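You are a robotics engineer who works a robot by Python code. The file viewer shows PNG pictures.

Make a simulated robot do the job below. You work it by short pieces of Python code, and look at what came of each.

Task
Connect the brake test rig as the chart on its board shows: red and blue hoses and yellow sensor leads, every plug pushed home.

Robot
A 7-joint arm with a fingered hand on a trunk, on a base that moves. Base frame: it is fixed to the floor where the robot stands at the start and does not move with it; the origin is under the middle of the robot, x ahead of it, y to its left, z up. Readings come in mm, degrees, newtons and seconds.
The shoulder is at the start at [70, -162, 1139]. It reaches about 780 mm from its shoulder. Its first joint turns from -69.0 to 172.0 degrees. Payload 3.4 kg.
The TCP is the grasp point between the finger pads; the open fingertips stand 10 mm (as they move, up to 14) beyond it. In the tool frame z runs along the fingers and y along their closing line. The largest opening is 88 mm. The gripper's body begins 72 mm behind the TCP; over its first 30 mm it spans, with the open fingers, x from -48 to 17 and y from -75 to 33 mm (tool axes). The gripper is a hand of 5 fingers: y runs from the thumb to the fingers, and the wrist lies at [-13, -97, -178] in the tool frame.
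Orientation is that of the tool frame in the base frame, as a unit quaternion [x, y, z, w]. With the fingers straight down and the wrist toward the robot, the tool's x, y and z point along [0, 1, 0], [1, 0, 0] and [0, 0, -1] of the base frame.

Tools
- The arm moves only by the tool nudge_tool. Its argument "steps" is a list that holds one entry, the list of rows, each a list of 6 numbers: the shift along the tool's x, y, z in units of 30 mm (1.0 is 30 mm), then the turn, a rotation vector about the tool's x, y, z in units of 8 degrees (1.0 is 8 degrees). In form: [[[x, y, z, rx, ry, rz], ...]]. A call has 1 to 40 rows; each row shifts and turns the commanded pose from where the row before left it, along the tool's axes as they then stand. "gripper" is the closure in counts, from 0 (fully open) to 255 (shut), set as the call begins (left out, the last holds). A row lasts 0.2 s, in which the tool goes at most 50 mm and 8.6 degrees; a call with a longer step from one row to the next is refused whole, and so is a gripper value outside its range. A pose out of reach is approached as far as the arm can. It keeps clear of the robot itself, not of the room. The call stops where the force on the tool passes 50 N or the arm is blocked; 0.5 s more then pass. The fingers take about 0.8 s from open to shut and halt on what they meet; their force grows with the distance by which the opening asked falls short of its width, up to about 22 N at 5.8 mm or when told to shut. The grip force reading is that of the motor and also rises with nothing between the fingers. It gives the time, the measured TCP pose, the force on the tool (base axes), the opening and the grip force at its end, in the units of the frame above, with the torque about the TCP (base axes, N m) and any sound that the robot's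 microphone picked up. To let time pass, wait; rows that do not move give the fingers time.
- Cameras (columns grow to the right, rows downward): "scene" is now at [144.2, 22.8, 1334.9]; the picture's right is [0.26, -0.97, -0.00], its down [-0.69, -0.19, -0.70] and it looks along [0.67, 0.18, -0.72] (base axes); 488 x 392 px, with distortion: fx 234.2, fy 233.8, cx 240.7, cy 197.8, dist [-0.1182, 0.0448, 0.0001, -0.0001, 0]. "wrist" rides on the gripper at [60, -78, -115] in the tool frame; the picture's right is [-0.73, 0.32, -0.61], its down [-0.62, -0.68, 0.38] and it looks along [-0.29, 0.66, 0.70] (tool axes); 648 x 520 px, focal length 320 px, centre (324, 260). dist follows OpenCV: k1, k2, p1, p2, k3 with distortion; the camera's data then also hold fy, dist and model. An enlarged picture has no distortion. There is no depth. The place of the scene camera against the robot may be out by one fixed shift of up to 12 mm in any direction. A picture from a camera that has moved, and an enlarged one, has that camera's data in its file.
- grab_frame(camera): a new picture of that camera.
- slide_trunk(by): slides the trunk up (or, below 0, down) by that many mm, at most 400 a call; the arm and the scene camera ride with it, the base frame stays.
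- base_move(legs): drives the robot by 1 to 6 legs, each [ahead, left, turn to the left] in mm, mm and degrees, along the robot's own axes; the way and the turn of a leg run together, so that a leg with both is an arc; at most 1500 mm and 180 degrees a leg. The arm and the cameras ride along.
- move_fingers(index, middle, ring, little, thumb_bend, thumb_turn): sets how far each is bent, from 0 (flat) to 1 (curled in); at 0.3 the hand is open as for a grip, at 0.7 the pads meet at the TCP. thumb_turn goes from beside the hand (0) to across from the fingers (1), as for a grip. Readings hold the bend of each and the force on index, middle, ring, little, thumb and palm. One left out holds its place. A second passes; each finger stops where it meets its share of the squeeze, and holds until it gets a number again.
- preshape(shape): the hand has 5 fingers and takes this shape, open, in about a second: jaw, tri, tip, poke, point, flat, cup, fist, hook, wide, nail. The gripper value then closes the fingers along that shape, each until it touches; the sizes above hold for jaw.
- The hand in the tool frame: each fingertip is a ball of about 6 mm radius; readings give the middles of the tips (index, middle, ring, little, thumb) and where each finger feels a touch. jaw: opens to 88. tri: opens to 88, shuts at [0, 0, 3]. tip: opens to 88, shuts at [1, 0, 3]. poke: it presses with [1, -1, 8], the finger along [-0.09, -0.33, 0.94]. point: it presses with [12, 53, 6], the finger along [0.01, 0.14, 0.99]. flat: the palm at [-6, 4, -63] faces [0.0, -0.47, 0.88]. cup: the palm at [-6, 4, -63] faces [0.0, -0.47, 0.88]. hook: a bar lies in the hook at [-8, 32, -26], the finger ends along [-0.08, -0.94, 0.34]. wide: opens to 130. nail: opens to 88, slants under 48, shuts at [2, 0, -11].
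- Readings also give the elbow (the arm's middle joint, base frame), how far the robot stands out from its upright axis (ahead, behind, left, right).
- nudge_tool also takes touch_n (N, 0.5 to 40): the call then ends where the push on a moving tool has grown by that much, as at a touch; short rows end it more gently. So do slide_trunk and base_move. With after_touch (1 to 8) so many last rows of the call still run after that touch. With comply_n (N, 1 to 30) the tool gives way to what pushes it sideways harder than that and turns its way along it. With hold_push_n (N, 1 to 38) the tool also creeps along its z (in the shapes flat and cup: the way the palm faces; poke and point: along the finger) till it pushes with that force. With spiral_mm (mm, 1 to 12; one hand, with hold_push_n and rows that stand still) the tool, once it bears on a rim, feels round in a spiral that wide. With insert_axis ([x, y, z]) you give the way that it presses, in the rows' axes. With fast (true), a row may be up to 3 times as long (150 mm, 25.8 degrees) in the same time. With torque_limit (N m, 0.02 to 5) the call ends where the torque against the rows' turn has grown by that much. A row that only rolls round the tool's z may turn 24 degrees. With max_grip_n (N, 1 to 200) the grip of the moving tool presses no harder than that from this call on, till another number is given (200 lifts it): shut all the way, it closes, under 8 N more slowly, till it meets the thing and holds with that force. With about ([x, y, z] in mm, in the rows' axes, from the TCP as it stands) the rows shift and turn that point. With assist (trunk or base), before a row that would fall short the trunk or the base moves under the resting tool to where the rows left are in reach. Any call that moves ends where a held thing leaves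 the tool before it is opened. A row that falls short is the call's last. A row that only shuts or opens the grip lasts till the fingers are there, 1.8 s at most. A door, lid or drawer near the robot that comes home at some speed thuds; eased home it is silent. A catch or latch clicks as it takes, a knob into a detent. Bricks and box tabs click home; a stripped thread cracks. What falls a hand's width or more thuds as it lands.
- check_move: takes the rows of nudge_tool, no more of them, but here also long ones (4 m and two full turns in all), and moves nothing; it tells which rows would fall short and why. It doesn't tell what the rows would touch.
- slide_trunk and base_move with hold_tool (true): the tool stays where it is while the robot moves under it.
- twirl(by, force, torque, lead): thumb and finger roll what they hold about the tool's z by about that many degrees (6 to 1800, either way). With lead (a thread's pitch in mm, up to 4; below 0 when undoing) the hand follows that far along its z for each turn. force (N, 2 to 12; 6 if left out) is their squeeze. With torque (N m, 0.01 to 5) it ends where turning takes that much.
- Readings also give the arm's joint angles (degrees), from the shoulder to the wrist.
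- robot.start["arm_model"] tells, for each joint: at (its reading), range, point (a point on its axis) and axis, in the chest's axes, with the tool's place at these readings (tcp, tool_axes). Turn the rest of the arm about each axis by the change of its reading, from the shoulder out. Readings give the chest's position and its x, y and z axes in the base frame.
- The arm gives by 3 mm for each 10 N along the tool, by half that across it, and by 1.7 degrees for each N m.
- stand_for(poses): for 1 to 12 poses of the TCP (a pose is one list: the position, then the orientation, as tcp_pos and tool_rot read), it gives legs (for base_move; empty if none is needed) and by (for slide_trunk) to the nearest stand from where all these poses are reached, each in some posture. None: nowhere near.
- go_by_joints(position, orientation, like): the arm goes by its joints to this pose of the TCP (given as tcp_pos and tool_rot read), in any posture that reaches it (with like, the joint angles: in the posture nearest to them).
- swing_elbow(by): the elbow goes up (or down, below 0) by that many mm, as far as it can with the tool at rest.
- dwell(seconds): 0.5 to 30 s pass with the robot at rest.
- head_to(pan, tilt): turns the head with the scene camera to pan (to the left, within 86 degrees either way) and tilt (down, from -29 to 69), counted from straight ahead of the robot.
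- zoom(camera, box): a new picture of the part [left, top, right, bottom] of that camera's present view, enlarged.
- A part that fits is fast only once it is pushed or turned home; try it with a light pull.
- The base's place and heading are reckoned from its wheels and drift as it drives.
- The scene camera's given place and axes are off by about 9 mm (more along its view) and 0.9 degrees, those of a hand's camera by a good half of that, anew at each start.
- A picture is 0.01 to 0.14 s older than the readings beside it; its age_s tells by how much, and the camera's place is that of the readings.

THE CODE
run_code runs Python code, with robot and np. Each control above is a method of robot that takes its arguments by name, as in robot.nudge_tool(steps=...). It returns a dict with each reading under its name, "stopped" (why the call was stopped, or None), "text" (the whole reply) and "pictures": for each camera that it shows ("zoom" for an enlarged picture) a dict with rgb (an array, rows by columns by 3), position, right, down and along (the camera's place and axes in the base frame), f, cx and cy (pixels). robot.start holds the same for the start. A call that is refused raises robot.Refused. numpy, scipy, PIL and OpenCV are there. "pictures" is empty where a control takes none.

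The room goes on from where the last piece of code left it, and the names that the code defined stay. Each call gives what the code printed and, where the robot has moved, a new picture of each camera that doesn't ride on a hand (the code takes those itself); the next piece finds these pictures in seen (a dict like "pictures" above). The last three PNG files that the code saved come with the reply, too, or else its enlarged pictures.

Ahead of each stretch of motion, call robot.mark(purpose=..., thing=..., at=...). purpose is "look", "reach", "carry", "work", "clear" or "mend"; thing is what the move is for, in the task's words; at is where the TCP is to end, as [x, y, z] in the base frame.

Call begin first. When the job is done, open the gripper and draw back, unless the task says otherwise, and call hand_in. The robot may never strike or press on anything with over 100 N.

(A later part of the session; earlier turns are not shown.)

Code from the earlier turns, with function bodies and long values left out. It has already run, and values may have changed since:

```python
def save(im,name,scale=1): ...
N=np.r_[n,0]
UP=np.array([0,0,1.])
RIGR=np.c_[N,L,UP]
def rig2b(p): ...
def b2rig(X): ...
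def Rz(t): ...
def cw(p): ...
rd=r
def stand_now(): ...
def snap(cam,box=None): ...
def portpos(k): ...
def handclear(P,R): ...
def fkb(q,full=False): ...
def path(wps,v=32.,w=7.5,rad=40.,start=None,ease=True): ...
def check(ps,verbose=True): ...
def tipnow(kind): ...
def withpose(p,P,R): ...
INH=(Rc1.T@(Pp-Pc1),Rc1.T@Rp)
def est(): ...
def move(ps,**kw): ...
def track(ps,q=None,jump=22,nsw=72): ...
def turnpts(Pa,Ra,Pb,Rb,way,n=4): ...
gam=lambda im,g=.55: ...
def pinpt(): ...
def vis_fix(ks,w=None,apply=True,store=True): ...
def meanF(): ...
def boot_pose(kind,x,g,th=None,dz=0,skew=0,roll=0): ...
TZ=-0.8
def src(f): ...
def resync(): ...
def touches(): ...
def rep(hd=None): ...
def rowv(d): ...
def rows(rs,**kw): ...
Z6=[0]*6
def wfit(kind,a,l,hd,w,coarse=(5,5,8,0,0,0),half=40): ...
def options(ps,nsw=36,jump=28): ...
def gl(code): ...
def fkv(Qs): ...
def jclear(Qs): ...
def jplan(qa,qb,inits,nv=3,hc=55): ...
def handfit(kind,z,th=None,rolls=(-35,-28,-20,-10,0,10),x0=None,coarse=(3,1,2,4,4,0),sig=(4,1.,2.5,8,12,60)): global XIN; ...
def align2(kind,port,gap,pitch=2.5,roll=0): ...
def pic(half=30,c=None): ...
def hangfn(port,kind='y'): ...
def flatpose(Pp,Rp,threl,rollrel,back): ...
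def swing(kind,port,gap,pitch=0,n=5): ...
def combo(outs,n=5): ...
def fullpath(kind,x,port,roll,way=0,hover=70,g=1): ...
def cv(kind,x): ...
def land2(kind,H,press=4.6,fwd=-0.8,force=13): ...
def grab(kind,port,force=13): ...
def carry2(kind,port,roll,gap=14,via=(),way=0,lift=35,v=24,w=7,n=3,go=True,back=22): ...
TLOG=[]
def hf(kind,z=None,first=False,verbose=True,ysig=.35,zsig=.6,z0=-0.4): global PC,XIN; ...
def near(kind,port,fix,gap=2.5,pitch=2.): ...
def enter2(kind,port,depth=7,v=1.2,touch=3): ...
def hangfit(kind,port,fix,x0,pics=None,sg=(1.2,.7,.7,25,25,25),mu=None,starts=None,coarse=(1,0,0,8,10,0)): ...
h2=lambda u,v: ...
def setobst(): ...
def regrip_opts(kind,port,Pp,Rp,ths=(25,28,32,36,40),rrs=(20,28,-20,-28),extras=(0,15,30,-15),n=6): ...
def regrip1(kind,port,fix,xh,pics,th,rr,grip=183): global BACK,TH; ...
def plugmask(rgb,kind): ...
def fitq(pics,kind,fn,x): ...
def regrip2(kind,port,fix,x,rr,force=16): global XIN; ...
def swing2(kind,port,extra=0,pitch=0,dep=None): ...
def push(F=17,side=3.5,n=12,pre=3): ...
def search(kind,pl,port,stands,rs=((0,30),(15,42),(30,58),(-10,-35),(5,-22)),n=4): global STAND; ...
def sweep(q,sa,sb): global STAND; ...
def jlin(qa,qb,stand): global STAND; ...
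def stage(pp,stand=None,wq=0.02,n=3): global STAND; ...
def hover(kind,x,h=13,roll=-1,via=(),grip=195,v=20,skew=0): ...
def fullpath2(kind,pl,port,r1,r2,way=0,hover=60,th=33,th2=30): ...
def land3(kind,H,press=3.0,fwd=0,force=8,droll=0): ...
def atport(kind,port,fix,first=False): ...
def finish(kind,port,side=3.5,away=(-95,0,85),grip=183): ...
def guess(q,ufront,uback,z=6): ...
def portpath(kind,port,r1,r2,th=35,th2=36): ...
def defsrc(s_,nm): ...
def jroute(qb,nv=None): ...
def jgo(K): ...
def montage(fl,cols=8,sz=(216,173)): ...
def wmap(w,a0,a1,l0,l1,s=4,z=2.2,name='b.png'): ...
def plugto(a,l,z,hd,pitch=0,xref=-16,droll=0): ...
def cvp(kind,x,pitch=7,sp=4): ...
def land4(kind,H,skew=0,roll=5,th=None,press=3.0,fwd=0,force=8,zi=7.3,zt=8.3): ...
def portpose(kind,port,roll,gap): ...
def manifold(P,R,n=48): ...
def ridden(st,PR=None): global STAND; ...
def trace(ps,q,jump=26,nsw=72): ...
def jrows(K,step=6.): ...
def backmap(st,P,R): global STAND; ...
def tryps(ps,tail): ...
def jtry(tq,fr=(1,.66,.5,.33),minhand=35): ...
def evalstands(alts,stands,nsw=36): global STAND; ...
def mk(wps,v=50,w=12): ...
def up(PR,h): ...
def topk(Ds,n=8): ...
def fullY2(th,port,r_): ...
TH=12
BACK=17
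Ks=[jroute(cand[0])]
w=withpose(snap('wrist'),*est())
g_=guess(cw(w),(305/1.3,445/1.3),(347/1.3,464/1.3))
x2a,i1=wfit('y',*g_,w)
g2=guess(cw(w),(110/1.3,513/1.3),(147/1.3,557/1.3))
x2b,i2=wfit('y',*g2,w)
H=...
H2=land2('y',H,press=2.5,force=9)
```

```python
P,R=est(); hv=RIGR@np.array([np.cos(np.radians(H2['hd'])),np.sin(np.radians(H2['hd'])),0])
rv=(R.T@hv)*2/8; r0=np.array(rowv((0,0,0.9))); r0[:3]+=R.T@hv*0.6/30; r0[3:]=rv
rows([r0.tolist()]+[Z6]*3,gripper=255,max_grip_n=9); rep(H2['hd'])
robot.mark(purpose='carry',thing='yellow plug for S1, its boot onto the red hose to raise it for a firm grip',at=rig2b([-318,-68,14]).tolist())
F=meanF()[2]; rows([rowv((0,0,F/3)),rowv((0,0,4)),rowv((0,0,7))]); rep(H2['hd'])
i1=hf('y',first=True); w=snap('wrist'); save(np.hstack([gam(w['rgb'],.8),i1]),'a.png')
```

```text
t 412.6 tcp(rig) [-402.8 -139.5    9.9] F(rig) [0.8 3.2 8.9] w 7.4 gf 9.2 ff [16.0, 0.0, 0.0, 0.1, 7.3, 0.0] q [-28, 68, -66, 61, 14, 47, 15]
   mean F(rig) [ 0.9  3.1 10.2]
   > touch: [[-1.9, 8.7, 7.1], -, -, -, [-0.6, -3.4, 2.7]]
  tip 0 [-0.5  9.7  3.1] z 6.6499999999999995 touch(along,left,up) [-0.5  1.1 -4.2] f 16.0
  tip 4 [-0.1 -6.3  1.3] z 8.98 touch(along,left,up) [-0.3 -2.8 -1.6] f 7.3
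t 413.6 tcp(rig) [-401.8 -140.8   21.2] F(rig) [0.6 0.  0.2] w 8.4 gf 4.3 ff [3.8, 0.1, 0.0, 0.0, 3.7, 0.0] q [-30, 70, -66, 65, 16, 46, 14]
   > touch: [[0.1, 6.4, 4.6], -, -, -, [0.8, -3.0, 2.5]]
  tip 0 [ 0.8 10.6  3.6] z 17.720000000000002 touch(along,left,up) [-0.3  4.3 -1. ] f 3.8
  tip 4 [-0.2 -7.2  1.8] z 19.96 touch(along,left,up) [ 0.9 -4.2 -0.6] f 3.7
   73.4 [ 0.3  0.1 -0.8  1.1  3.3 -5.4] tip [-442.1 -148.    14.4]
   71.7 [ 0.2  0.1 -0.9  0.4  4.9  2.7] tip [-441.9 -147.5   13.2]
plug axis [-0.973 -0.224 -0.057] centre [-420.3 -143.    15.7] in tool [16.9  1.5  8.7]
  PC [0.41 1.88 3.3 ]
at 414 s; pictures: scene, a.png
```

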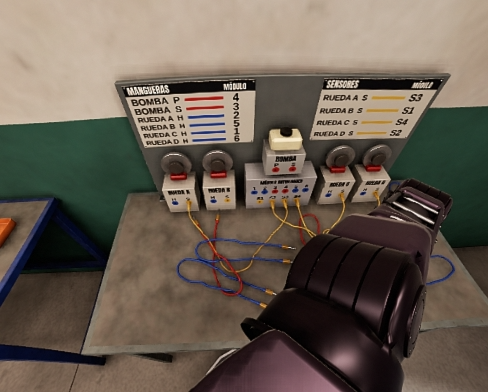

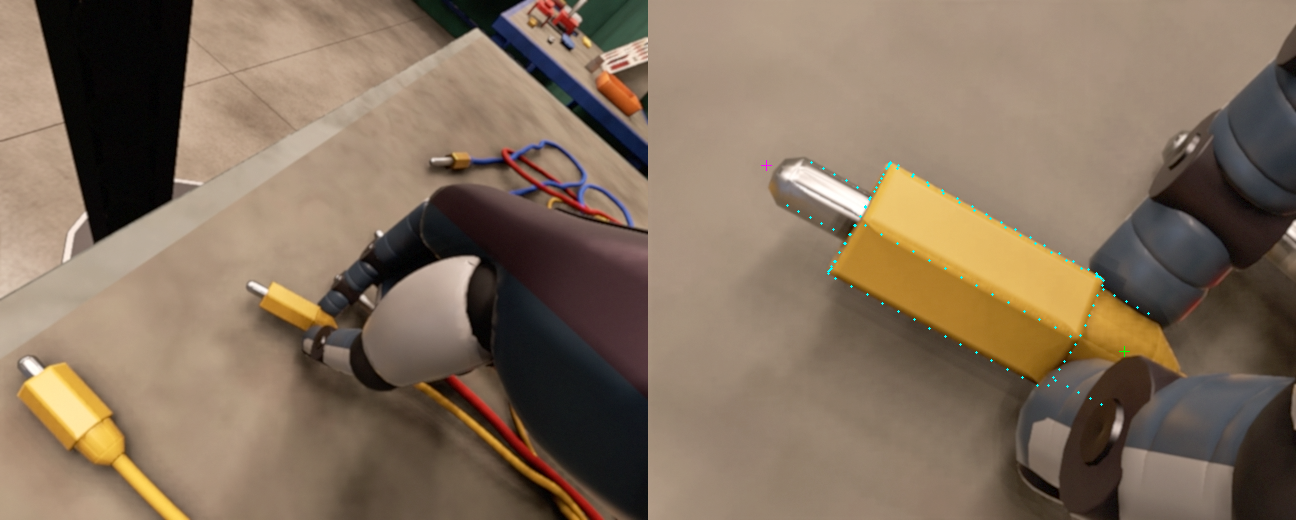

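```python
P,R=est(); m1=plugto(-385,-112,32,165,pitch=2); m2=plugto(-350,-82,31,135,pitch=3); m3=plugto(-318,-67,25,110,pitch=6)
ps=path([(P+UP*8,R),m1,m2,m3],v=13,w=6,start=est(),rad=20); b,qs=track(ps,jump=30); print(round(b),qs[-1].round())
if check(ps):
    move(ps); rep(110)
    i1=hf('y'); w=withpose(snap('wrist'),*est()); wmap(w,-390,-250,-140,0,5,z=3.5); save(np.hstack([gam(w['rgb'],.8),i1]),'a.png')
```

```text
33 [-28.  74. -68.  91. 113.  47.  -3.]
17 rows; hand clearance 21.7 | every row is in reach
meas-plan [0.4 0.4 0.2] 0.36 t 417.5 tcp(rig) [-318.9  -69.5   27.9] F(rig) [-0.1  0.4 -0.1] w 8.5 gf 4.0 ff [3.5, 0.1, 0.0, 0.1, 3.7, 0.1] q [-47, 69, -41, 91, 109, 39, -8]
   > touch: [[1.7, 7.0, 4.1], -, -, -, [0.8, -2.4, 2.1]]
  tip 0 [ 0.8 10.6  3.6] z 25.59 touch(along,left,up) [ 1.1  3.6 -0.2] f 3.5
  tip 4 [ 0.9 -8.1  1.6] z 28.3 touch(along,left,up) [-0.2 -5.7 -0.7] f 3.7
   80.4 [ 0.3  0.2 -1.1 -0.8  3.2 -5.8] tip [-329.3  -29.8   20.6]
plug axis [-0.304  0.947 -0.1  ] centre [-322.5  -51.1   22.9] in tool [17.3  2.1  8.6]
  PC [0.86 2.06 3.08]
at 418 s; pictures: scene, b.png, a.png
```

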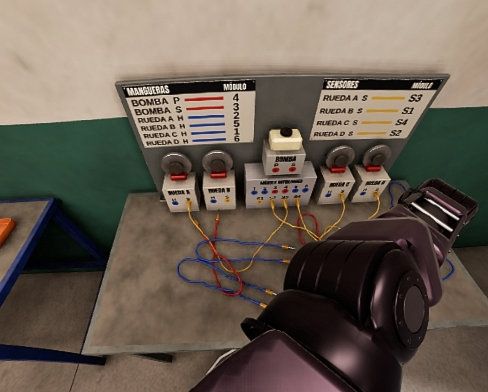

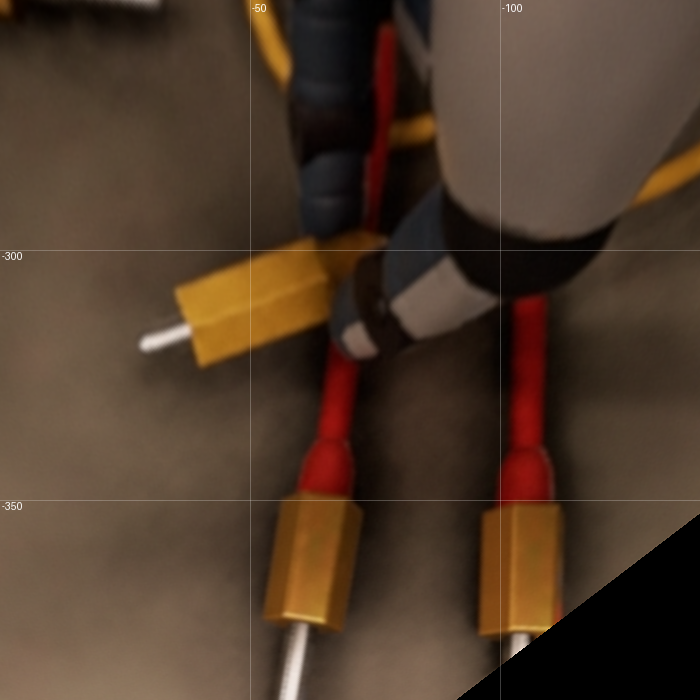

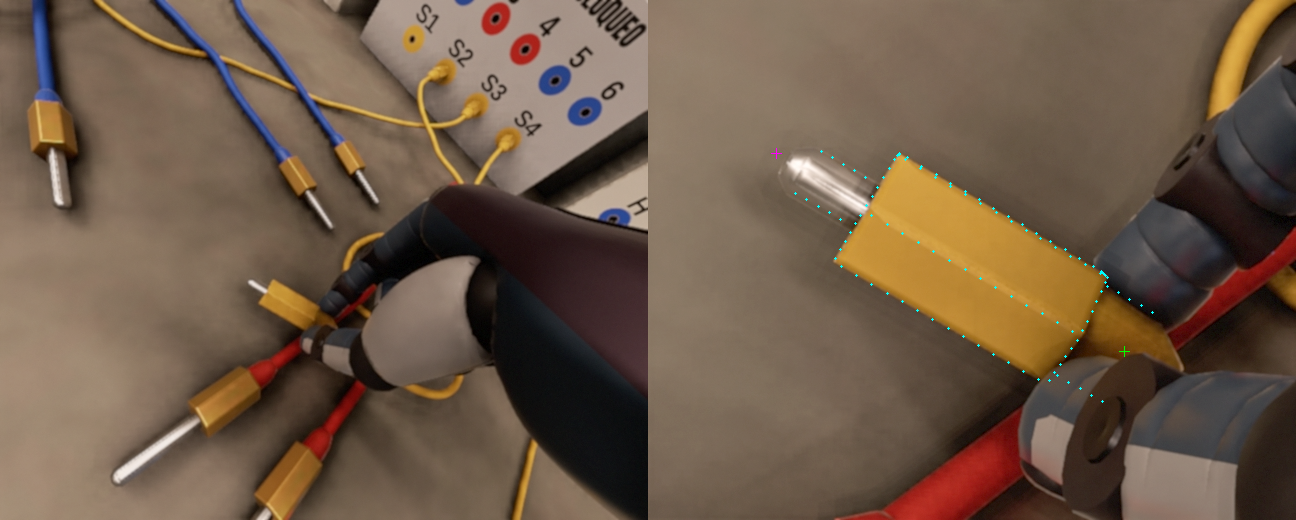

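```python
Pt,Rt=plugto(-314,-69.5,14.2,110,pitch=11)
move(path([(Pt,Rt)],v=4.5,w=3,start=est(),ease=False)+[(Pt,Rt)]); rep(110)
TH=32; BACK=6.5; xg=np.array([-320,-55,118,TZ+4,0,0]); Pg,Rg=boot_pose('y',xg,1,roll=12); robot.mark(purpose='reach',thing='yellow plug for S1, by its hexagon',at=Pg.tolist())
P,R=est(); ps=[(P,R),(P+UP*.3,R),(P+UP*2,R)]+path([(P+UP*12,R),(Pg+UP*20,Rg)],start=(P+UP*2,R),v=9,w=7,ease=False,rad=6)[1:]
if check(ps):
    move(ps,gripper=190); w=withpose(snap('wrist'),*est()); wmap(w,-390,-250,-140,0,5,z=9); save(gam(w['rgb'],.8),'a.png',1.5)
```

```text
meas-plan [-1.3  0.1 -0.1] 0.36 t 418.5 tcp(rig) [-315.9  -71.9   17.5] F(rig) [-0.4 -1.  -0.1] w 8.5 gf 4.1 ff [3.7, 0.0, 0.0, 0.1, 3.8, 0.0] q [-45, 68, -42, 90, 115, 38, -19]
   > touch: [[-0.3, 6.8, 3.6], -, -, -, [0.8, -2.7, 3.5]]
  tip 0 [ 0.8 10.6  3.6] z 14.530000000000001 touch(along,left,up) [-1.1  3.8  0.1] f 3.7
  tip 4 [ 0.6 -7.5  2.1] z 16.75 touch(along,left,up) [ 0.3 -4.7 -1.6] f 3.8
8 rows; hand clearance 18.6 | every row is in reach
meas-plan [ 0.3 -0.6 -1.3] 0.07 t 421.2 tcp(rig) [-314.4  -62.6   29.5] F(rig) [-0.4  0.5 -0.5] w 23.8 gf 0.1 ff [0.0, 0.0, 0.0, 0.0, 0.0, 0.1] q [-31, 70, -57, 70, 51, 40, 62]
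at 421 s; pictures: scene, b.png, a.png
```

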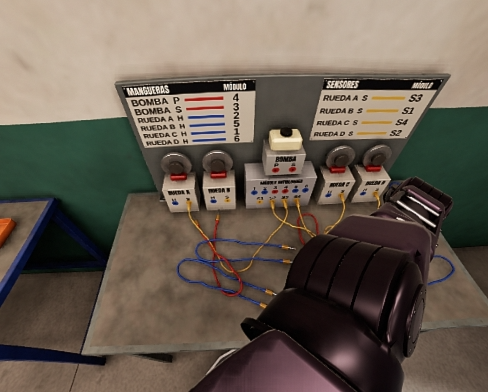

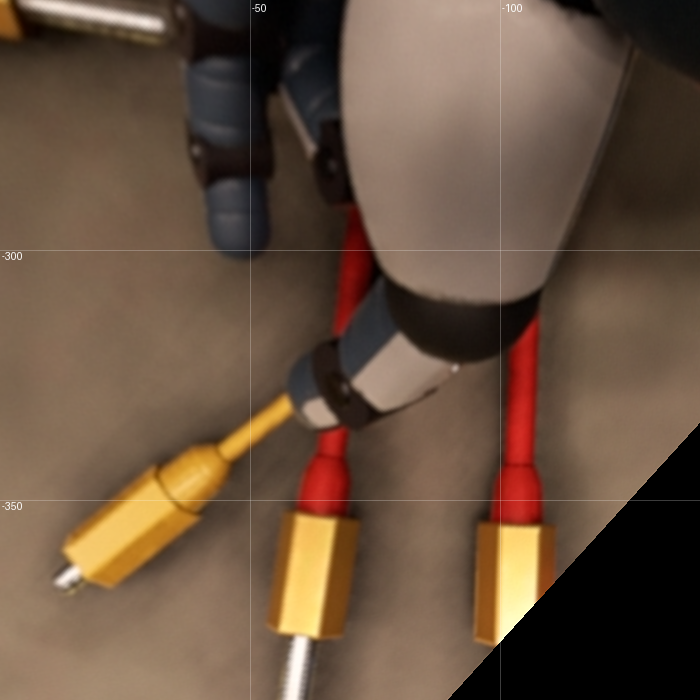

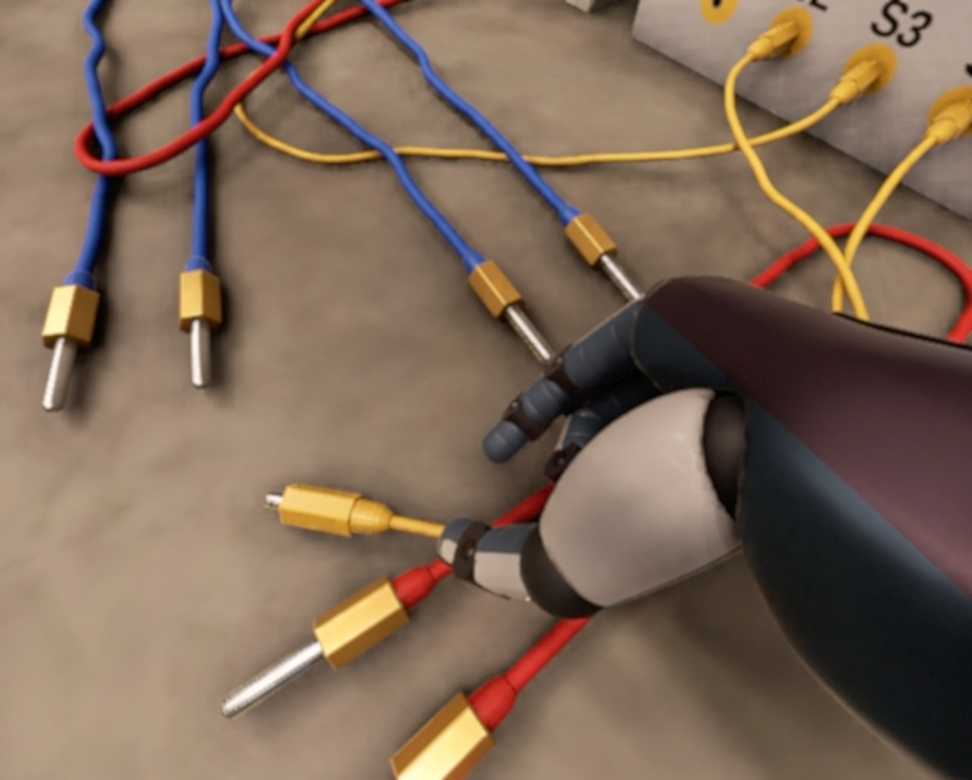

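```python
g_=guess(cw(w),(290/1.5,503/1.5),(352/1.5,513/1.5),z=9); print(g_)
H=cvp('y',np.r_[g_,TZ,0,0],pitch=10,sp=10); print(H['y'])
```

```text
(np.float64(-355.39254637031695), np.float64(-26.693002445191823), np.float64(129.9703882203128))
   90.8 [-355.2   -25.5   127.53   -1.93    5.12   -4.  ]
   90.1 [-355.19  -25.58  127.49   -1.79    5.27   -3.93]
   89.7 [-355.2   -25.55  127.53   -1.8     5.03   -3.96]
target - pinch (along,left,up) [ 45.88   8.99 -23.42] yaw 9.5 axis height 5.7
[-355.204  -25.497  127.53    -1.928    5.123   -4.002]
at 421 s; pictures: a.png
```

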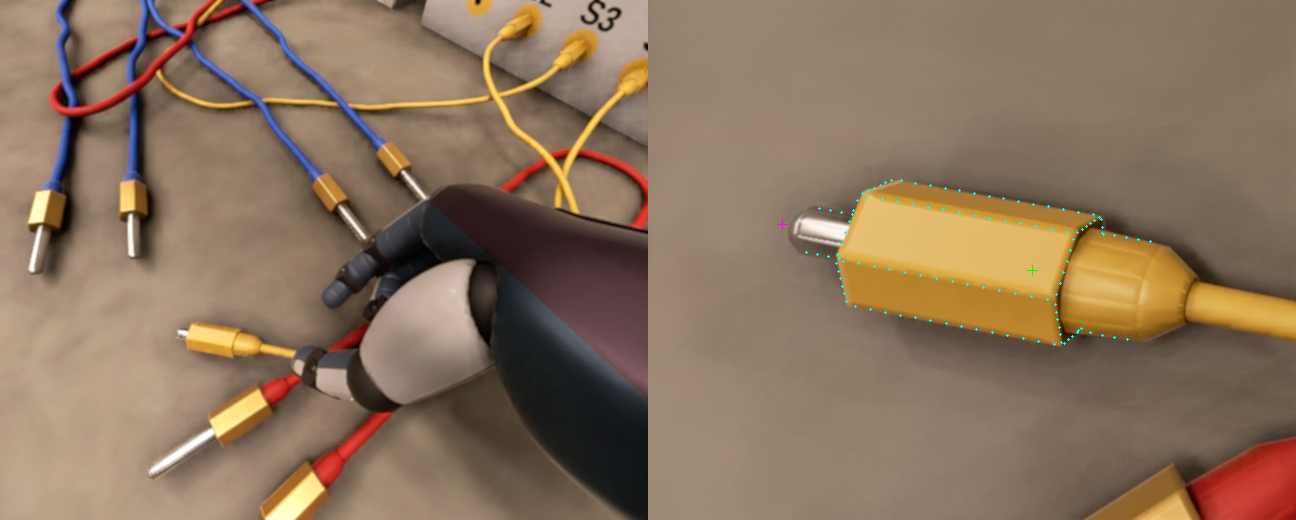

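```python
BACK=7.5; x=H['x'].copy(); x[3]=TZ+1.6
Pg,Rg=boot_pose('y',x,1,roll=10); P,R=est()
ps=path([(Pg+UP*17,Rg),(Pg+UP*11,Rg)],start=est(),v=16,w=6,rad=10)
if check(ps): move(ps); H=cvp('y',H['x'],pitch=5,sp=6); print(H['y'])
```

```text
6 rows; hand clearance 18.1 | every row is in reach
meas-plan [0.1 0.9 0.4] 0.22 t 422.7 tcp(rig) [-347.9  -31.3   20.9] F(rig) [-0.2 -0.   0.4] w 23.8 gf 0.0 ff [0.0, 0.1, 0.0, 0.0, 0.0, 0.0] q [-30, 68, -56, 74, 47, 37, 54]
   74.5 [-353.82  -25.52  128.92   -3.4     2.12   -4.44]
   74.4 [-353.82  -25.51  128.94   -3.41    2.08   -4.44]
   73.9 [-353.81  -25.46  129.01   -3.49    1.93   -4.48]
target - pinch (along,left,up) [ -0.83  -0.45 -15.78] yaw 1.4 axis height 3.3
[-353.82   -25.52   128.923   -3.397    2.117   -4.437]
at 423 s; pictures: scene, a.png
```

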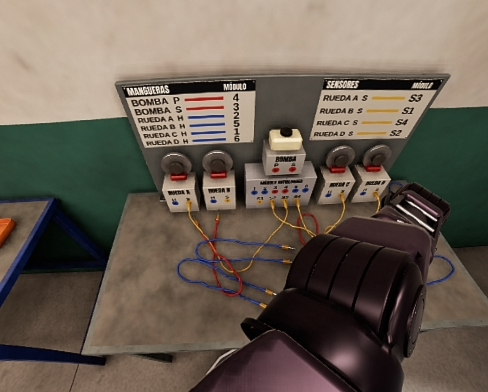

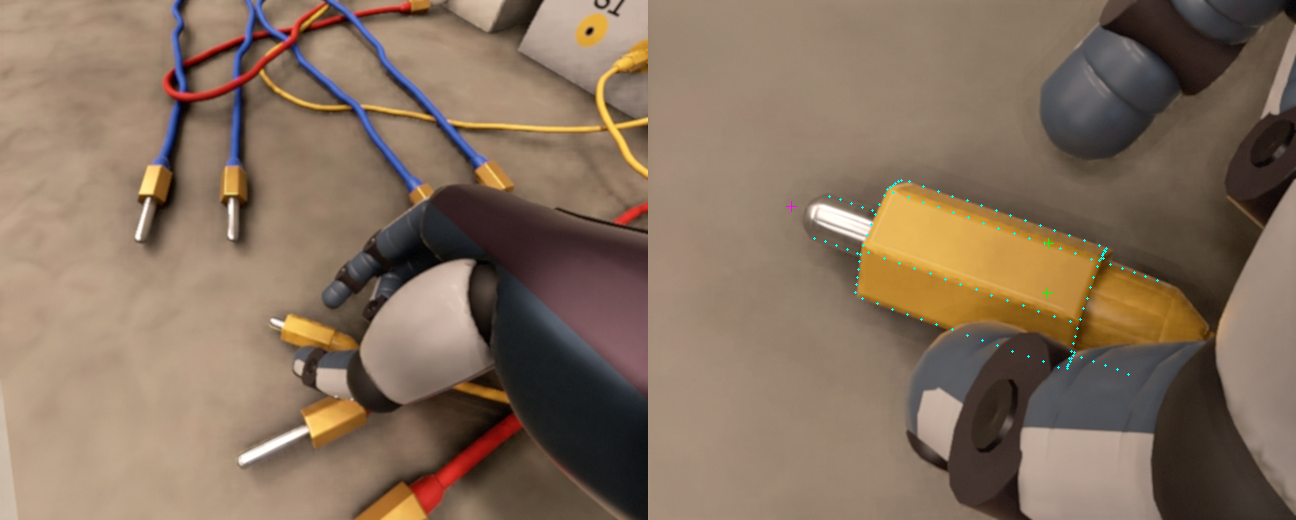

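```python
H['B']=H['B']+(pinpt()-H['B'])*0
cam_=cw(withpose(snap('wrist'),*est()))['position']; u=(H['B']-cam_); zt_=TZ-0.8+7.3; H['B']=cam_+u*((rig2b([0,0,zt_])[2]-cam_[2])/u[2]); print(b2rig(H['B']))
if land4('y',H,skew=0,roll=9,press=2.6,zi=6.6,zt=7.6):
    H2=cvp('y',H['x'],pitch=4,sp=6)
```

```text
[-349.849  -32.121    5.7  ]
6 rows; hand clearance 6.8 | every row is in reach
meas-plan [0.9 2.5 2.3] 0.5 t 424.4 tcp(rig) [-347.3  -30.8    9.8] F(rig) [0.8 0.8 8.8] w 23.6 gf 0.1 ff [9.0, 0.1, 0.1, 0.1, 0.0, 0.0] q [-28, 66, -58, 69, 43, 39, 56]
   mean F(rig) [1.6 0.6 7.1]
   > touch: [[-3.4, 16.3, 9.1], -, -, -, -]
  tip 0 [-0.5 14.4  3.5] z 6.01 touch(along,left,up) [ 0.5 -0.9 -6.5] f 9.0
  tip 4 [  0.  -18.4   2.1] z 12.360000000000001 touch(along,left,up) None f 0.0
   85.6 [-355.05  -25.59  127.13   -0.37    7.39   -0.47]
   85.6 [-355.05  -25.59  127.14   -0.37    7.39   -0.47]
   85.5 [-355.03  -25.53  127.25   -0.45    7.15   -0.49]
target - pinch (along,left,up) [ 0.02  0.84 -1.04] yaw -1.7 axis height 8.1
at 424 s; pictures: scene, a.png
```

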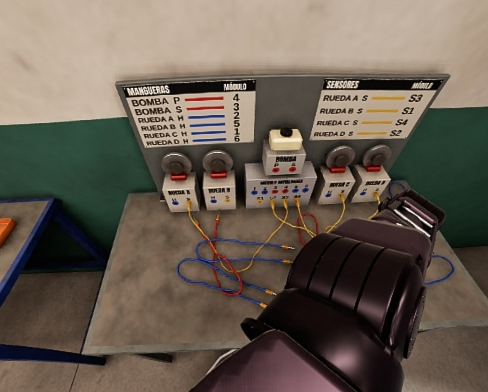

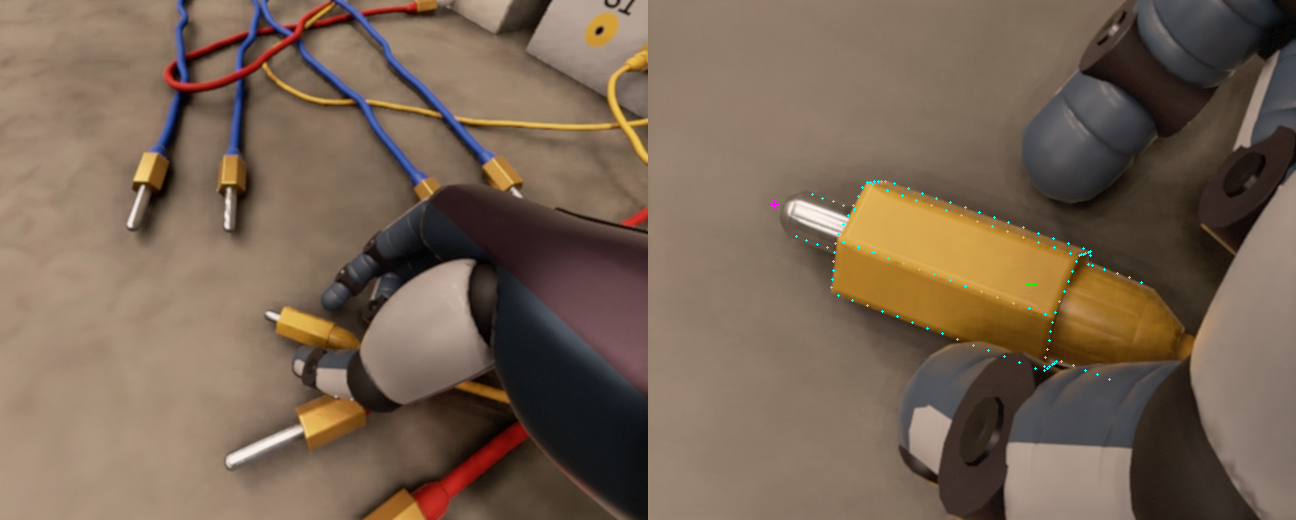

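```python
rows([rowv(Rz(np.radians(H2['hd']))@np.array([0,1.8,0.2]))]+[Z6]*4,gripper=255,max_grip_n=8); rep(H2['hd'])
XIN=np.array([0,0,0,0,5,-24.]); TLOG.clear(); i1=hf('y',zsig=1.5,z0=-.5); save(i1,'a.png',1.5)
```

```text
t 425.8 tcp(rig) [-347.9  -33.8    9.3] F(rig) [0.9 0.5 3.5] w 11.6 gf 7.8 ff [9.0, 0.0, 0.0, 0.0, 6.5, 0.0] q [-28, 66, -58, 69, 43, 39, 56]
   mean F(rig) [1.1 1.  5. ]
   > touch: [[0.6, 6.3, 3.6], -, -, -, [0.4, -8.3, 3.1]]
  tip 0 [0.9 8.6 3.2] z 6.5 touch(along,left,up) [-0.1  2.3 -0.1] f 9.0
  tip 4 [  0.1 -12.3   3. ] z 9.46 touch(along,left,up) [ 0.4 -4.  -0.5] f 6.5
   69.7 [ -0.5   0.1  -1.7  -0.2   3.  -23.6] tip [-369.6  -10.2    3.7]
   65.6 [ -0.5   0.1  -1.1   0.7   3.6 -19.7] tip [-369.9  -10.5    4.1]
plug axis [-0.629  0.776 -0.049] centre [-355.6  -27.6    4.8] in tool [ 5.3 -1.2  8.8]
  PC [ 0.5  -1.08  3.27]
at 427 s; pictures: scene, a.png
```

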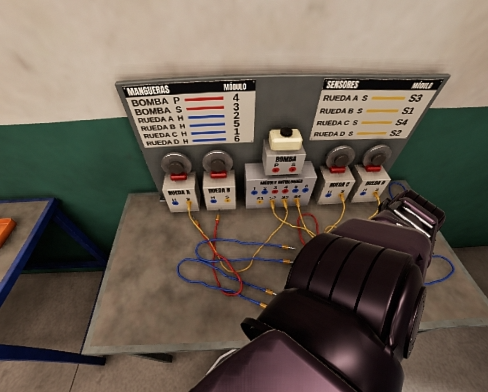

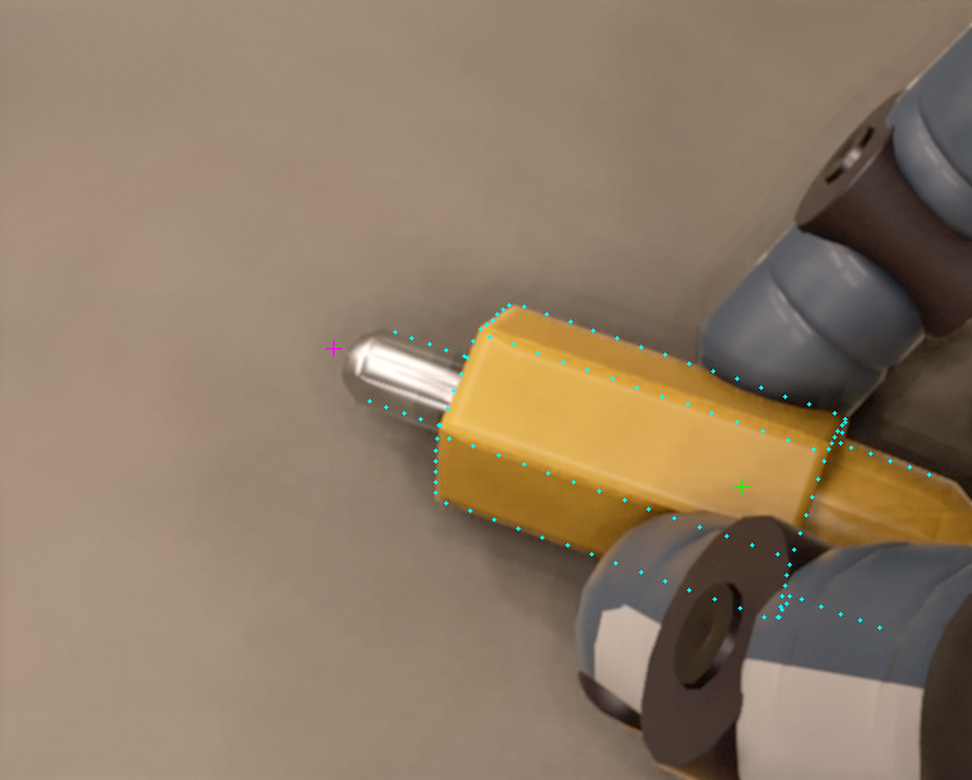

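```python
robot.mark(purpose='carry',thing='yellow plug to S1',at=(portpos('S1')-N*28).tolist())
rows([rowv((0,0,3)),rowv((0,0,4)),rowv((0,0,7))]); rep(H2['hd'])
T=touches()
if T[0] is not None and T[4] is not None:
    rows([rowv((0,0,6))]*4,gripper=255,max_grip_n=18); rep(H2['hd'])
TLOG.clear(); i1=hf('y',zsig=1.5,z0=-1); save(i1,'a.png')
qn=np.array(rd['joint angles'])
for r_ in (-12,-5,0):
    Pt,Rt=portpose('y','S1',r_,14); Pi=Pt+N*25; print('roll',r_,round(handclear(Pi,Rt)))
    pp=mk([(Pt-N*70+UP*35,Rt),(Pt-N*25+UP*8,Rt),(Pt,Rt),(Pi,Rt)],v=25,w=7); Q,val=options(pp,nsw=72,jump=26)
    for sg in (1,-1):
        k=(Q[:,5]*sg>0)
        if k.any(): i=np.nonzero(k)[0][val[k].argmax()]; print('   ',round(val[i]),Q[i].round().astype(int),jlin(qn,Q[i],None))
    P,R=est(); ps=path(turnpts(P,R,Pt-N*70+UP*35,Rt,-1,3)+[(Pt-N*25+UP*8,Rt),(Pt,Rt),(Pi,Rt)],start=est(),v=30,w=8,ease=False); b,qs=track(ps,jump=30); print('    cart',round(b),None if qs is None else qs[-1].round(),end=' '); check(ps)
```

```text
t 427.8 tcp(rig) [-349.4  -33.2   23.7] F(rig) [-0.1 -0.9 -1.6] w 12.4 gf 3.3 ff [2.2, 0.1, 0.0, 0.0, 2.2, 0.0] q [-31, 69, -56, 74, 46, 38, 53]
   > touch: [[1.2, 5.2, 2.2], -, -, -, [0.0, -7.2, 3.2]]
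  tip 0 [ 0.7 10.2  2.3] z 21.79 touch(along,left,up) [0.2 4.9 1.1] f 2.2
  tip 4 [  0.1 -12.3   3. ] z 24.39 touch(along,left,up) [ 0.2 -5.  -1. ] f 2.2
t 429.0 tcp(rig) [-350.9  -35.3   47.3] F(rig) [0.1 0.6 0.3] w 9.5 gf 8.2 ff [7.5, 0.0, 0.1, 0.0, 7.4, 0.1] q [-36, 74, -54, 81, 52, 38, 48]
   > touch: [[1.9, 5.1, 3.5], -, -, -, [0.9, -7.1, 2.9]]
  tip 0 [0.6 7.4 2.9] z 45.239999999999995 touch(along,left,up) [1.4 2.3 0.5] f 7.5
  tip 4 [  1.  -11.5   2. ] z 49.16 touch(along,left,up) [ 0.5 -4.2 -1.5] f 7.4
   66.7 [ -0.4  -0.   -2.   -0.7   4.8 -24.2] tip [-371.9  -10.7   41.6]
   64.7 [ -0.5  -0.1  -1.9   0.7   2.4 -24.2] tip [-372.4  -11.1   43. ]
plug axis [-0.625  0.776 -0.083] centre [-357.9  -28.1   43.4] in tool [ 5.8 -1.   8.9]
  PC [ 1.22 -1.13  2.97]
roll -12 17
    cart -99 None 20 rows; hand clearance 17.2 | every row is in reach
roll -5 13
    14 [ 61  -9 133  80 -44  11  35] {'hand': 22, 'elbow': 166, 'body': 128, 'dev': 457, 'len': 1531, 'sink': 0}
    11 [  4   0  30  80 -56 -70 131] {'hand': 4, 'elbow': 172, 'body': 26, 'dev': 150, 'len': 535, 'sink': 44}
    cart 12 [ 30.  10.  53.  35.  94.  49. -34.] 20 rows; hand clearance 13.2 | every row is in reach
roll 0 10
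    12 [ 60 -11 128  83 -41   2  37] {'hand': 7, 'elbow': 169, 'body': 122, 'dev': 438, 'len': 1497, 'sink': 0}
    12 [  3   1  31  83 -50 -69 129] {'hand': 8, 'elbow': 176, 'body': 28, 'dev': 154, 'len': 542, 'sink': 40}
    cart 9 [ 26.   9.  50.  42. -72. -49. 139.] 20 rows; hand clearance 10.1 | every row is in reach
at 429 s; pictures: scene, a.png
```

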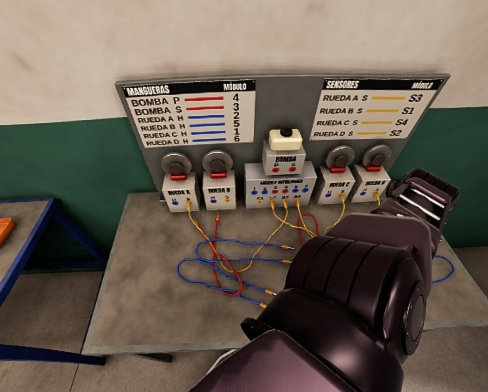

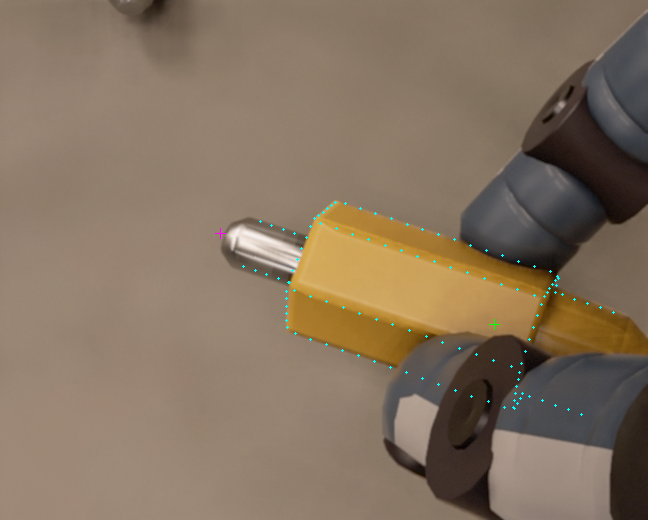

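```python
s0=stand_now(); Pt,Rt=portpose('y','S1',-6,14); Pi=Pt+N*25
for dz in (0,35,70):
    st=tuple(s0[:3])+(s0[3]-dz,)
    for hd_e,ae,le in ((25,-130,55),(45,-160,30),(60,-180,10)):
        Pe,Re=plugto(ae,le,70,hd_e,xref=0,droll=-10)
        STAND=st; Q,val=options(mk([(Pe,Re),(Pt-N*25+UP*8,Rt),(Pt,Rt),(Pi,Rt)],v=25,w=7),nsw=72,jump=26); STAND=None
        k=(Q[:,5]<-15)&(Q[:,1]>4)&(Q[:,2]<70) if len(Q) else []
        if np.any(k):
            sc_=np.minimum(val,18)-.01*np.abs(Q-qn).sum(1); i=np.nonzero(k)[0][sc_[k].argmax()]; print(dz,hd_e,round(val[i]),Q[i].round().astype(int),jlin(qn,Q[i],None))
```

```text
0 25 18 [-22  24   8  94 -27 -63 138] {'hand': -11, 'elbow': 192, 'body': 141, 'dev': 138, 'len': 404, 'sink': 54}
0 45 22 [-27   6  36  97  -7 -32  86] {'hand': 29, 'elbow': 185, 'body': 60, 'dev': 176, 'len': 473, 'sink': 19}
0 60 22 [-35  12  37  94  29 -21  52] {'hand': 31, 'elbow': 197, 'body': 88, 'dev': 151, 'len': 402, 'sink': 17}
35 25 16 [-23  17  18 103 -26 -64 124] {'hand': 7, 'elbow': 202, 'body': 111, 'dev': 168, 'len': 468, 'sink': 37}
35 45 17 [-28   5  38 105  -2 -38  80] {'hand': 31, 'elbow': 202, 'body': 55, 'dev': 192, 'len': 508, 'sink': 16}
35 60 17 [-36  10  41 102  29 -28  52] {'hand': 33, 'elbow': 210, 'body': 83, 'dev': 168, 'len': 437, 'sink': 15}
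70 25 13 [-22  14  24 110 -24 -68 114] {'hand': 17, 'elbow': 207, 'body': 95, 'dev': 190, 'len': 521, 'sink': 28}
70 45 14 [-31   7  38 113   0 -45  82] {'hand': 32, 'elbow': 213, 'body': 67, 'dev': 201, 'len': 524, 'sink': 15}
70 60 14 [-37   9  45 110  30 -36  52] {'hand': 34, 'elbow': 218, 'body': 79, 'dev': 183, 'len': 473, 'sink': 13}
at 429 s; pictures: none, as the robot has not moved
```

```python
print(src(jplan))
tq=np.array([-27,6,36,97,-7,-32,86.])
K=jplan(qn,tq,[[qn+(tq-qn)*.5]])
for a_,b_ in zip(K[:-1],K[1:]):
    for t in (0,.25,.5,.75,1):
        P_,R_=fkb(a_+(b_-a_)*t); ax=(R_@INH[1][:,0])@RIGR; print(b2rig(P_).round(),round(np.degrees(np.arctan2(ax[1],ax[0]))),round(np.degrees(np.arcsin(ax[2]))),end=' | ')
    print()
```

```text
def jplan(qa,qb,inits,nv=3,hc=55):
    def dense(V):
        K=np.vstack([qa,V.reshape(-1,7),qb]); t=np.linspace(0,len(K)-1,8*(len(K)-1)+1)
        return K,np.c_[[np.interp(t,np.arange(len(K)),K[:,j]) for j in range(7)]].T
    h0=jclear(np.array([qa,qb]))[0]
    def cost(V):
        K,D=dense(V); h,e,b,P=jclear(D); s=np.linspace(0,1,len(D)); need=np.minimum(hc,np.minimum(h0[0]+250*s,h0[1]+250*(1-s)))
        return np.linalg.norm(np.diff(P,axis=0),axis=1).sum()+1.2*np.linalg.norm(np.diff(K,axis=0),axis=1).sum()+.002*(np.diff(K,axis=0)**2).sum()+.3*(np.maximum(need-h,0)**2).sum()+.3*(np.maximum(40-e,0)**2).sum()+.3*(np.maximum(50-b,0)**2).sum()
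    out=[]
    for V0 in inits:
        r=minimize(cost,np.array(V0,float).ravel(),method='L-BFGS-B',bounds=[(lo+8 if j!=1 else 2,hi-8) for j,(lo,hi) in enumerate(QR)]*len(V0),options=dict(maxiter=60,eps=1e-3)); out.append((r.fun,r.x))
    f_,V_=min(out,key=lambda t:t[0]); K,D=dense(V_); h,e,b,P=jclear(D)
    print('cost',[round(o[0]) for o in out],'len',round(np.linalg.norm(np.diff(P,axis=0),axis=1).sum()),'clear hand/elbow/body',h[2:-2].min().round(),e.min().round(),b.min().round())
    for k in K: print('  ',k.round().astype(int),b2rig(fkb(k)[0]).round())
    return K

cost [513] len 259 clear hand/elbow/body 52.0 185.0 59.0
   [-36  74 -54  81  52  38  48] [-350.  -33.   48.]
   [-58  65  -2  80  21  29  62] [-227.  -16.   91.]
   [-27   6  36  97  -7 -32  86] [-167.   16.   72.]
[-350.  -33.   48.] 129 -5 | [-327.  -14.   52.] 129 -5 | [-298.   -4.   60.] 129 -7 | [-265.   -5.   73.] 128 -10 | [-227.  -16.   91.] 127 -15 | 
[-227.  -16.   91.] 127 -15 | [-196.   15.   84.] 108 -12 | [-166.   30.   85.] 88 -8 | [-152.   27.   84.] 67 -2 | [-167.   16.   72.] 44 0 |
at 429 s; pictures: none, as the robot has not moved
```

```python
ok=jtry(K[1],minhand=28) and jtry(K[2],minhand=28); rep()
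i1=hf('y',zsig=1.5,z0=-1); w=withpose(snap('wrist'),*est()); save(np.hstack([gam(w['rgb'],.8),i1]),'a.png')
T=touches()
if ok and T[0] is not None and T[4] is not None and carry2('y','S1',-5,gap=12,lift=0.5,v=20,w=6,back=22,n=2):
    w=withpose(snap('wrist'),*est()); vis_fix(['S1','2','3'],w); i2=hf('y',zsig=1.2,z0=-1); print(tipnow('y')-b2rig(portpos('S1'))); save(np.hstack([gam(w['rgb'],.8),i2]),'b.png')
```

```text
1 [-58.  65.  -2.  80.  21.  29.  62.] [-227.  -16.   91.] {'hand': 47, 'elbow': 275, 'body': 216, 'dev': 23, 'len': 142, 'sink': 0}
meas-plan [-0.2  0.8  0.3] t 430.9 tcp(rig) [-226.9  -15.7   90.9] F(rig) [-0.8 -0.2 -0.1] w 9.5 gf 8.6 ff [7.4, 0.0, 0.0, 0.1, 7.4, 0.0] q [-58, 65, -1, 80, 21, 28, 61]
   > touch: [[2.3, 4.9, 2.9], -, -, -, [1.4, -6.8, 2.5]]
1 [-27.   6.  36.  97.  -7. -32.  86.] [-169.   15.   74.] {'hand': 78, 'elbow': 187, 'body': 59, 'dev': 20, 'len': 118, 'sink': 0}
meas-plan [ 0.4 -0.3 -0.9] t 433.6 tcp(rig) [-168.4   14.8   72.5] F(rig) [ 0.7  0.2 -0.1] w 7.6 gf 8.3 ff [9.8, 0.0, 0.1, 0.0, 9.7, 0.0] q [-26, 5, 37, 98, -6, -32, 84]
   > touch: [[1.0, 4.6, 3.3], -, -, -, [0.0, -6.3, 3.3]]
  tip 0 [0.6 7.4 2.9] z 72.42999999999999 touch(along,left,up) [-1.6  2.4 -0.1] f 9.8
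  tip 4 [  1.1 -11.2   1.9] z 73.31 touch(along,left,up) [ 3.4 -3.5 -1.7] f 9.7
   63.3 [ -0.1  -0.   -1.1  -0.6   1.4 -20.1] tip [-145.8   38.    72.2]
plug axis [0.716 0.695 0.056] centre [-161.8   22.4   70.9] in tool [ 6.5 -0.9  8. ]
  PC [ 0.84 -1.04  3.01]
12 rows, clear 15 margin 22 every row is in reach
meas-plan [-0.6  0.5  1.4] 0.37 t 436.9 tcp(rig) [-44.4  75.   43.7] F(rig) [ 0.4  0.6 -0.7] w 9.6 gf 7.8 ff [7.0, 0.0, 0.0, 0.0, 7.0, 0.1] q [20, 10, 33, 47, -59, -62, 136]
   > touch: [[0.5, 4.7, 2.8], -, -, -, [1.2, -6.1, 2.9]]
  tip 0 [0.6 7.4 2.9] z 42.669999999999995 touch(along,left,up) [-0.2  2.7 -0.2] f 7.0
  tip 4 [  1.1 -11.2   1.9] z 42.129999999999995 touch(along,left,up) [ 0.7 -5.1 -0.3] f 7.0
  hole S1 off(l,z) [-2.02 -1.51] r 3.27 43
  hole 2 off(l,z) [-2.67 -0.84] r 3.77 46
  hole 3 off(l,z) [-3.43 -1.05] r 3.74 43
  fix [ 0.85  0.86 -0.18]
   52.1 [  0.   -0.   -1.3   0.6  -1.8 -24.1] tip [-11.7  77.3  40.8]
plug axis [0.999 0.029 0.031] centre [-34.1  76.7  40.1] in tool [ 6.7 -1.   7.7]
  PC [ 0.85 -0.96  2.86]
[-11.7     2.253   2.78 ]
at 437 s; pictures: scene, a.png, b.png
```

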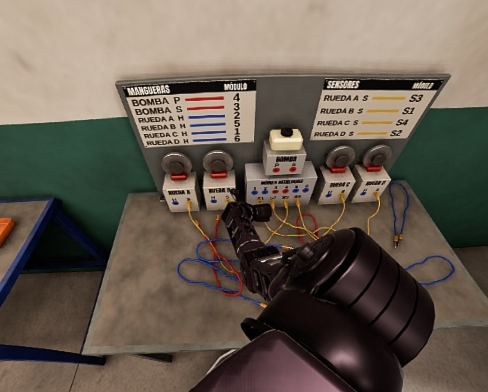

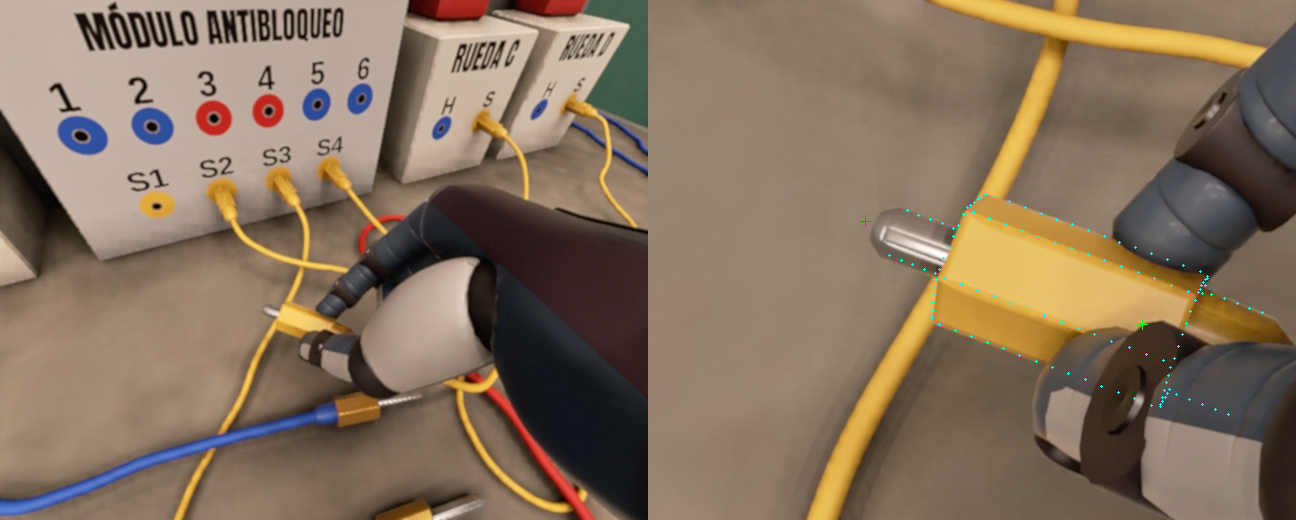

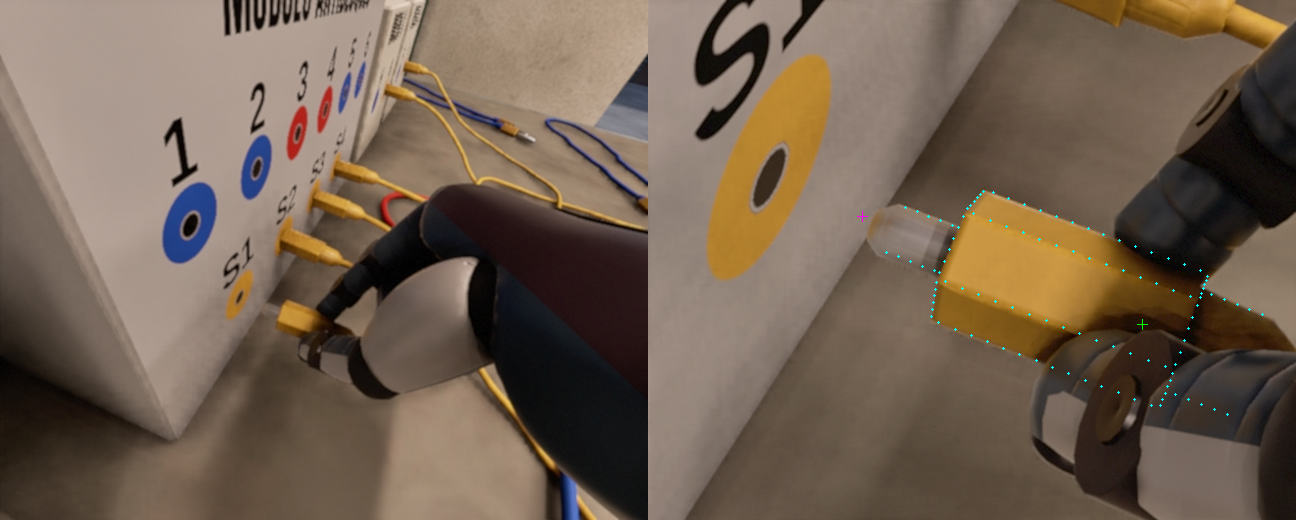

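```python
i1=near('y','S1',['2'],gap=3,pitch=0)
enter2('y','S1'); i2=pic(); save(np.hstack([i1,i2]),'a.png')
```

```text
meas-plan [-1.5 -1.4  0.2] 0.15 t 437.9 tcp(rig) [-36.5  73.   41.3] F(rig) [-0.2 -0.3  0.3] w 9.6 gf 7.8 ff [6.9, 0.0, 0.1, 0.0, 7.0, 0.0] q [24, 13, 33, 41, -60, -62, 138]
   > touch: [[1.3, 5.0, 2.4], -, -, -, [1.8, -6.8, 2.9]]
  hole S1 off(l,z) [1.39 2.12] r 3.18 39
  hole 2 off(l,z) [1.4  1.18] r 3.65 44
  fix [-0.51 -0.17 -0.39]
   48.2 [ -0.1  -0.   -1.5   0.4  -1.8 -23.8] tip [-4.  74.4 37.7]
plug axis [ 1.    -0.002  0.   ] centre [-26.4  74.5  37.7] in tool [ 6.7 -1.   7.7]
  PC [ 1.05 -0.97  2.71]
  tip-port [-4.01 -0.68 -0.28]
STOPPED: stopped in row 9: the force on the tool changed by as much as was asked; the commanded pose now lies on the row's line, as far along as the tool got
meas-plan [-3.9 -0.1 -0.9] 0.12 t 440.4 tcp(rig) [-28.8  74.9  40.2] F(rig) [-1.7 -1.3 -0.1] w 8.2 gf 15.4 ff [14.4, 0.1, 0.1, 0.1, 13.6, 0.1] q [27, 14, 32, 36, -60, -61, 140]
   > touch: [[1.0, 4.8, 2.8], -, -, -, [-0.6, -7.1, 1.9]]
  tip 0 [0.6 7.4 2.9] z 39.66 touch(along,left,up) [0.3 2.6 0.1] f 14.4
  tip 4 [-0.5 -9.5  2.5] z 37.97 touch(along,left,up) [-0.4 -2.3  0.7] f 13.6
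at 440 s; pictures: scene, a.png
```

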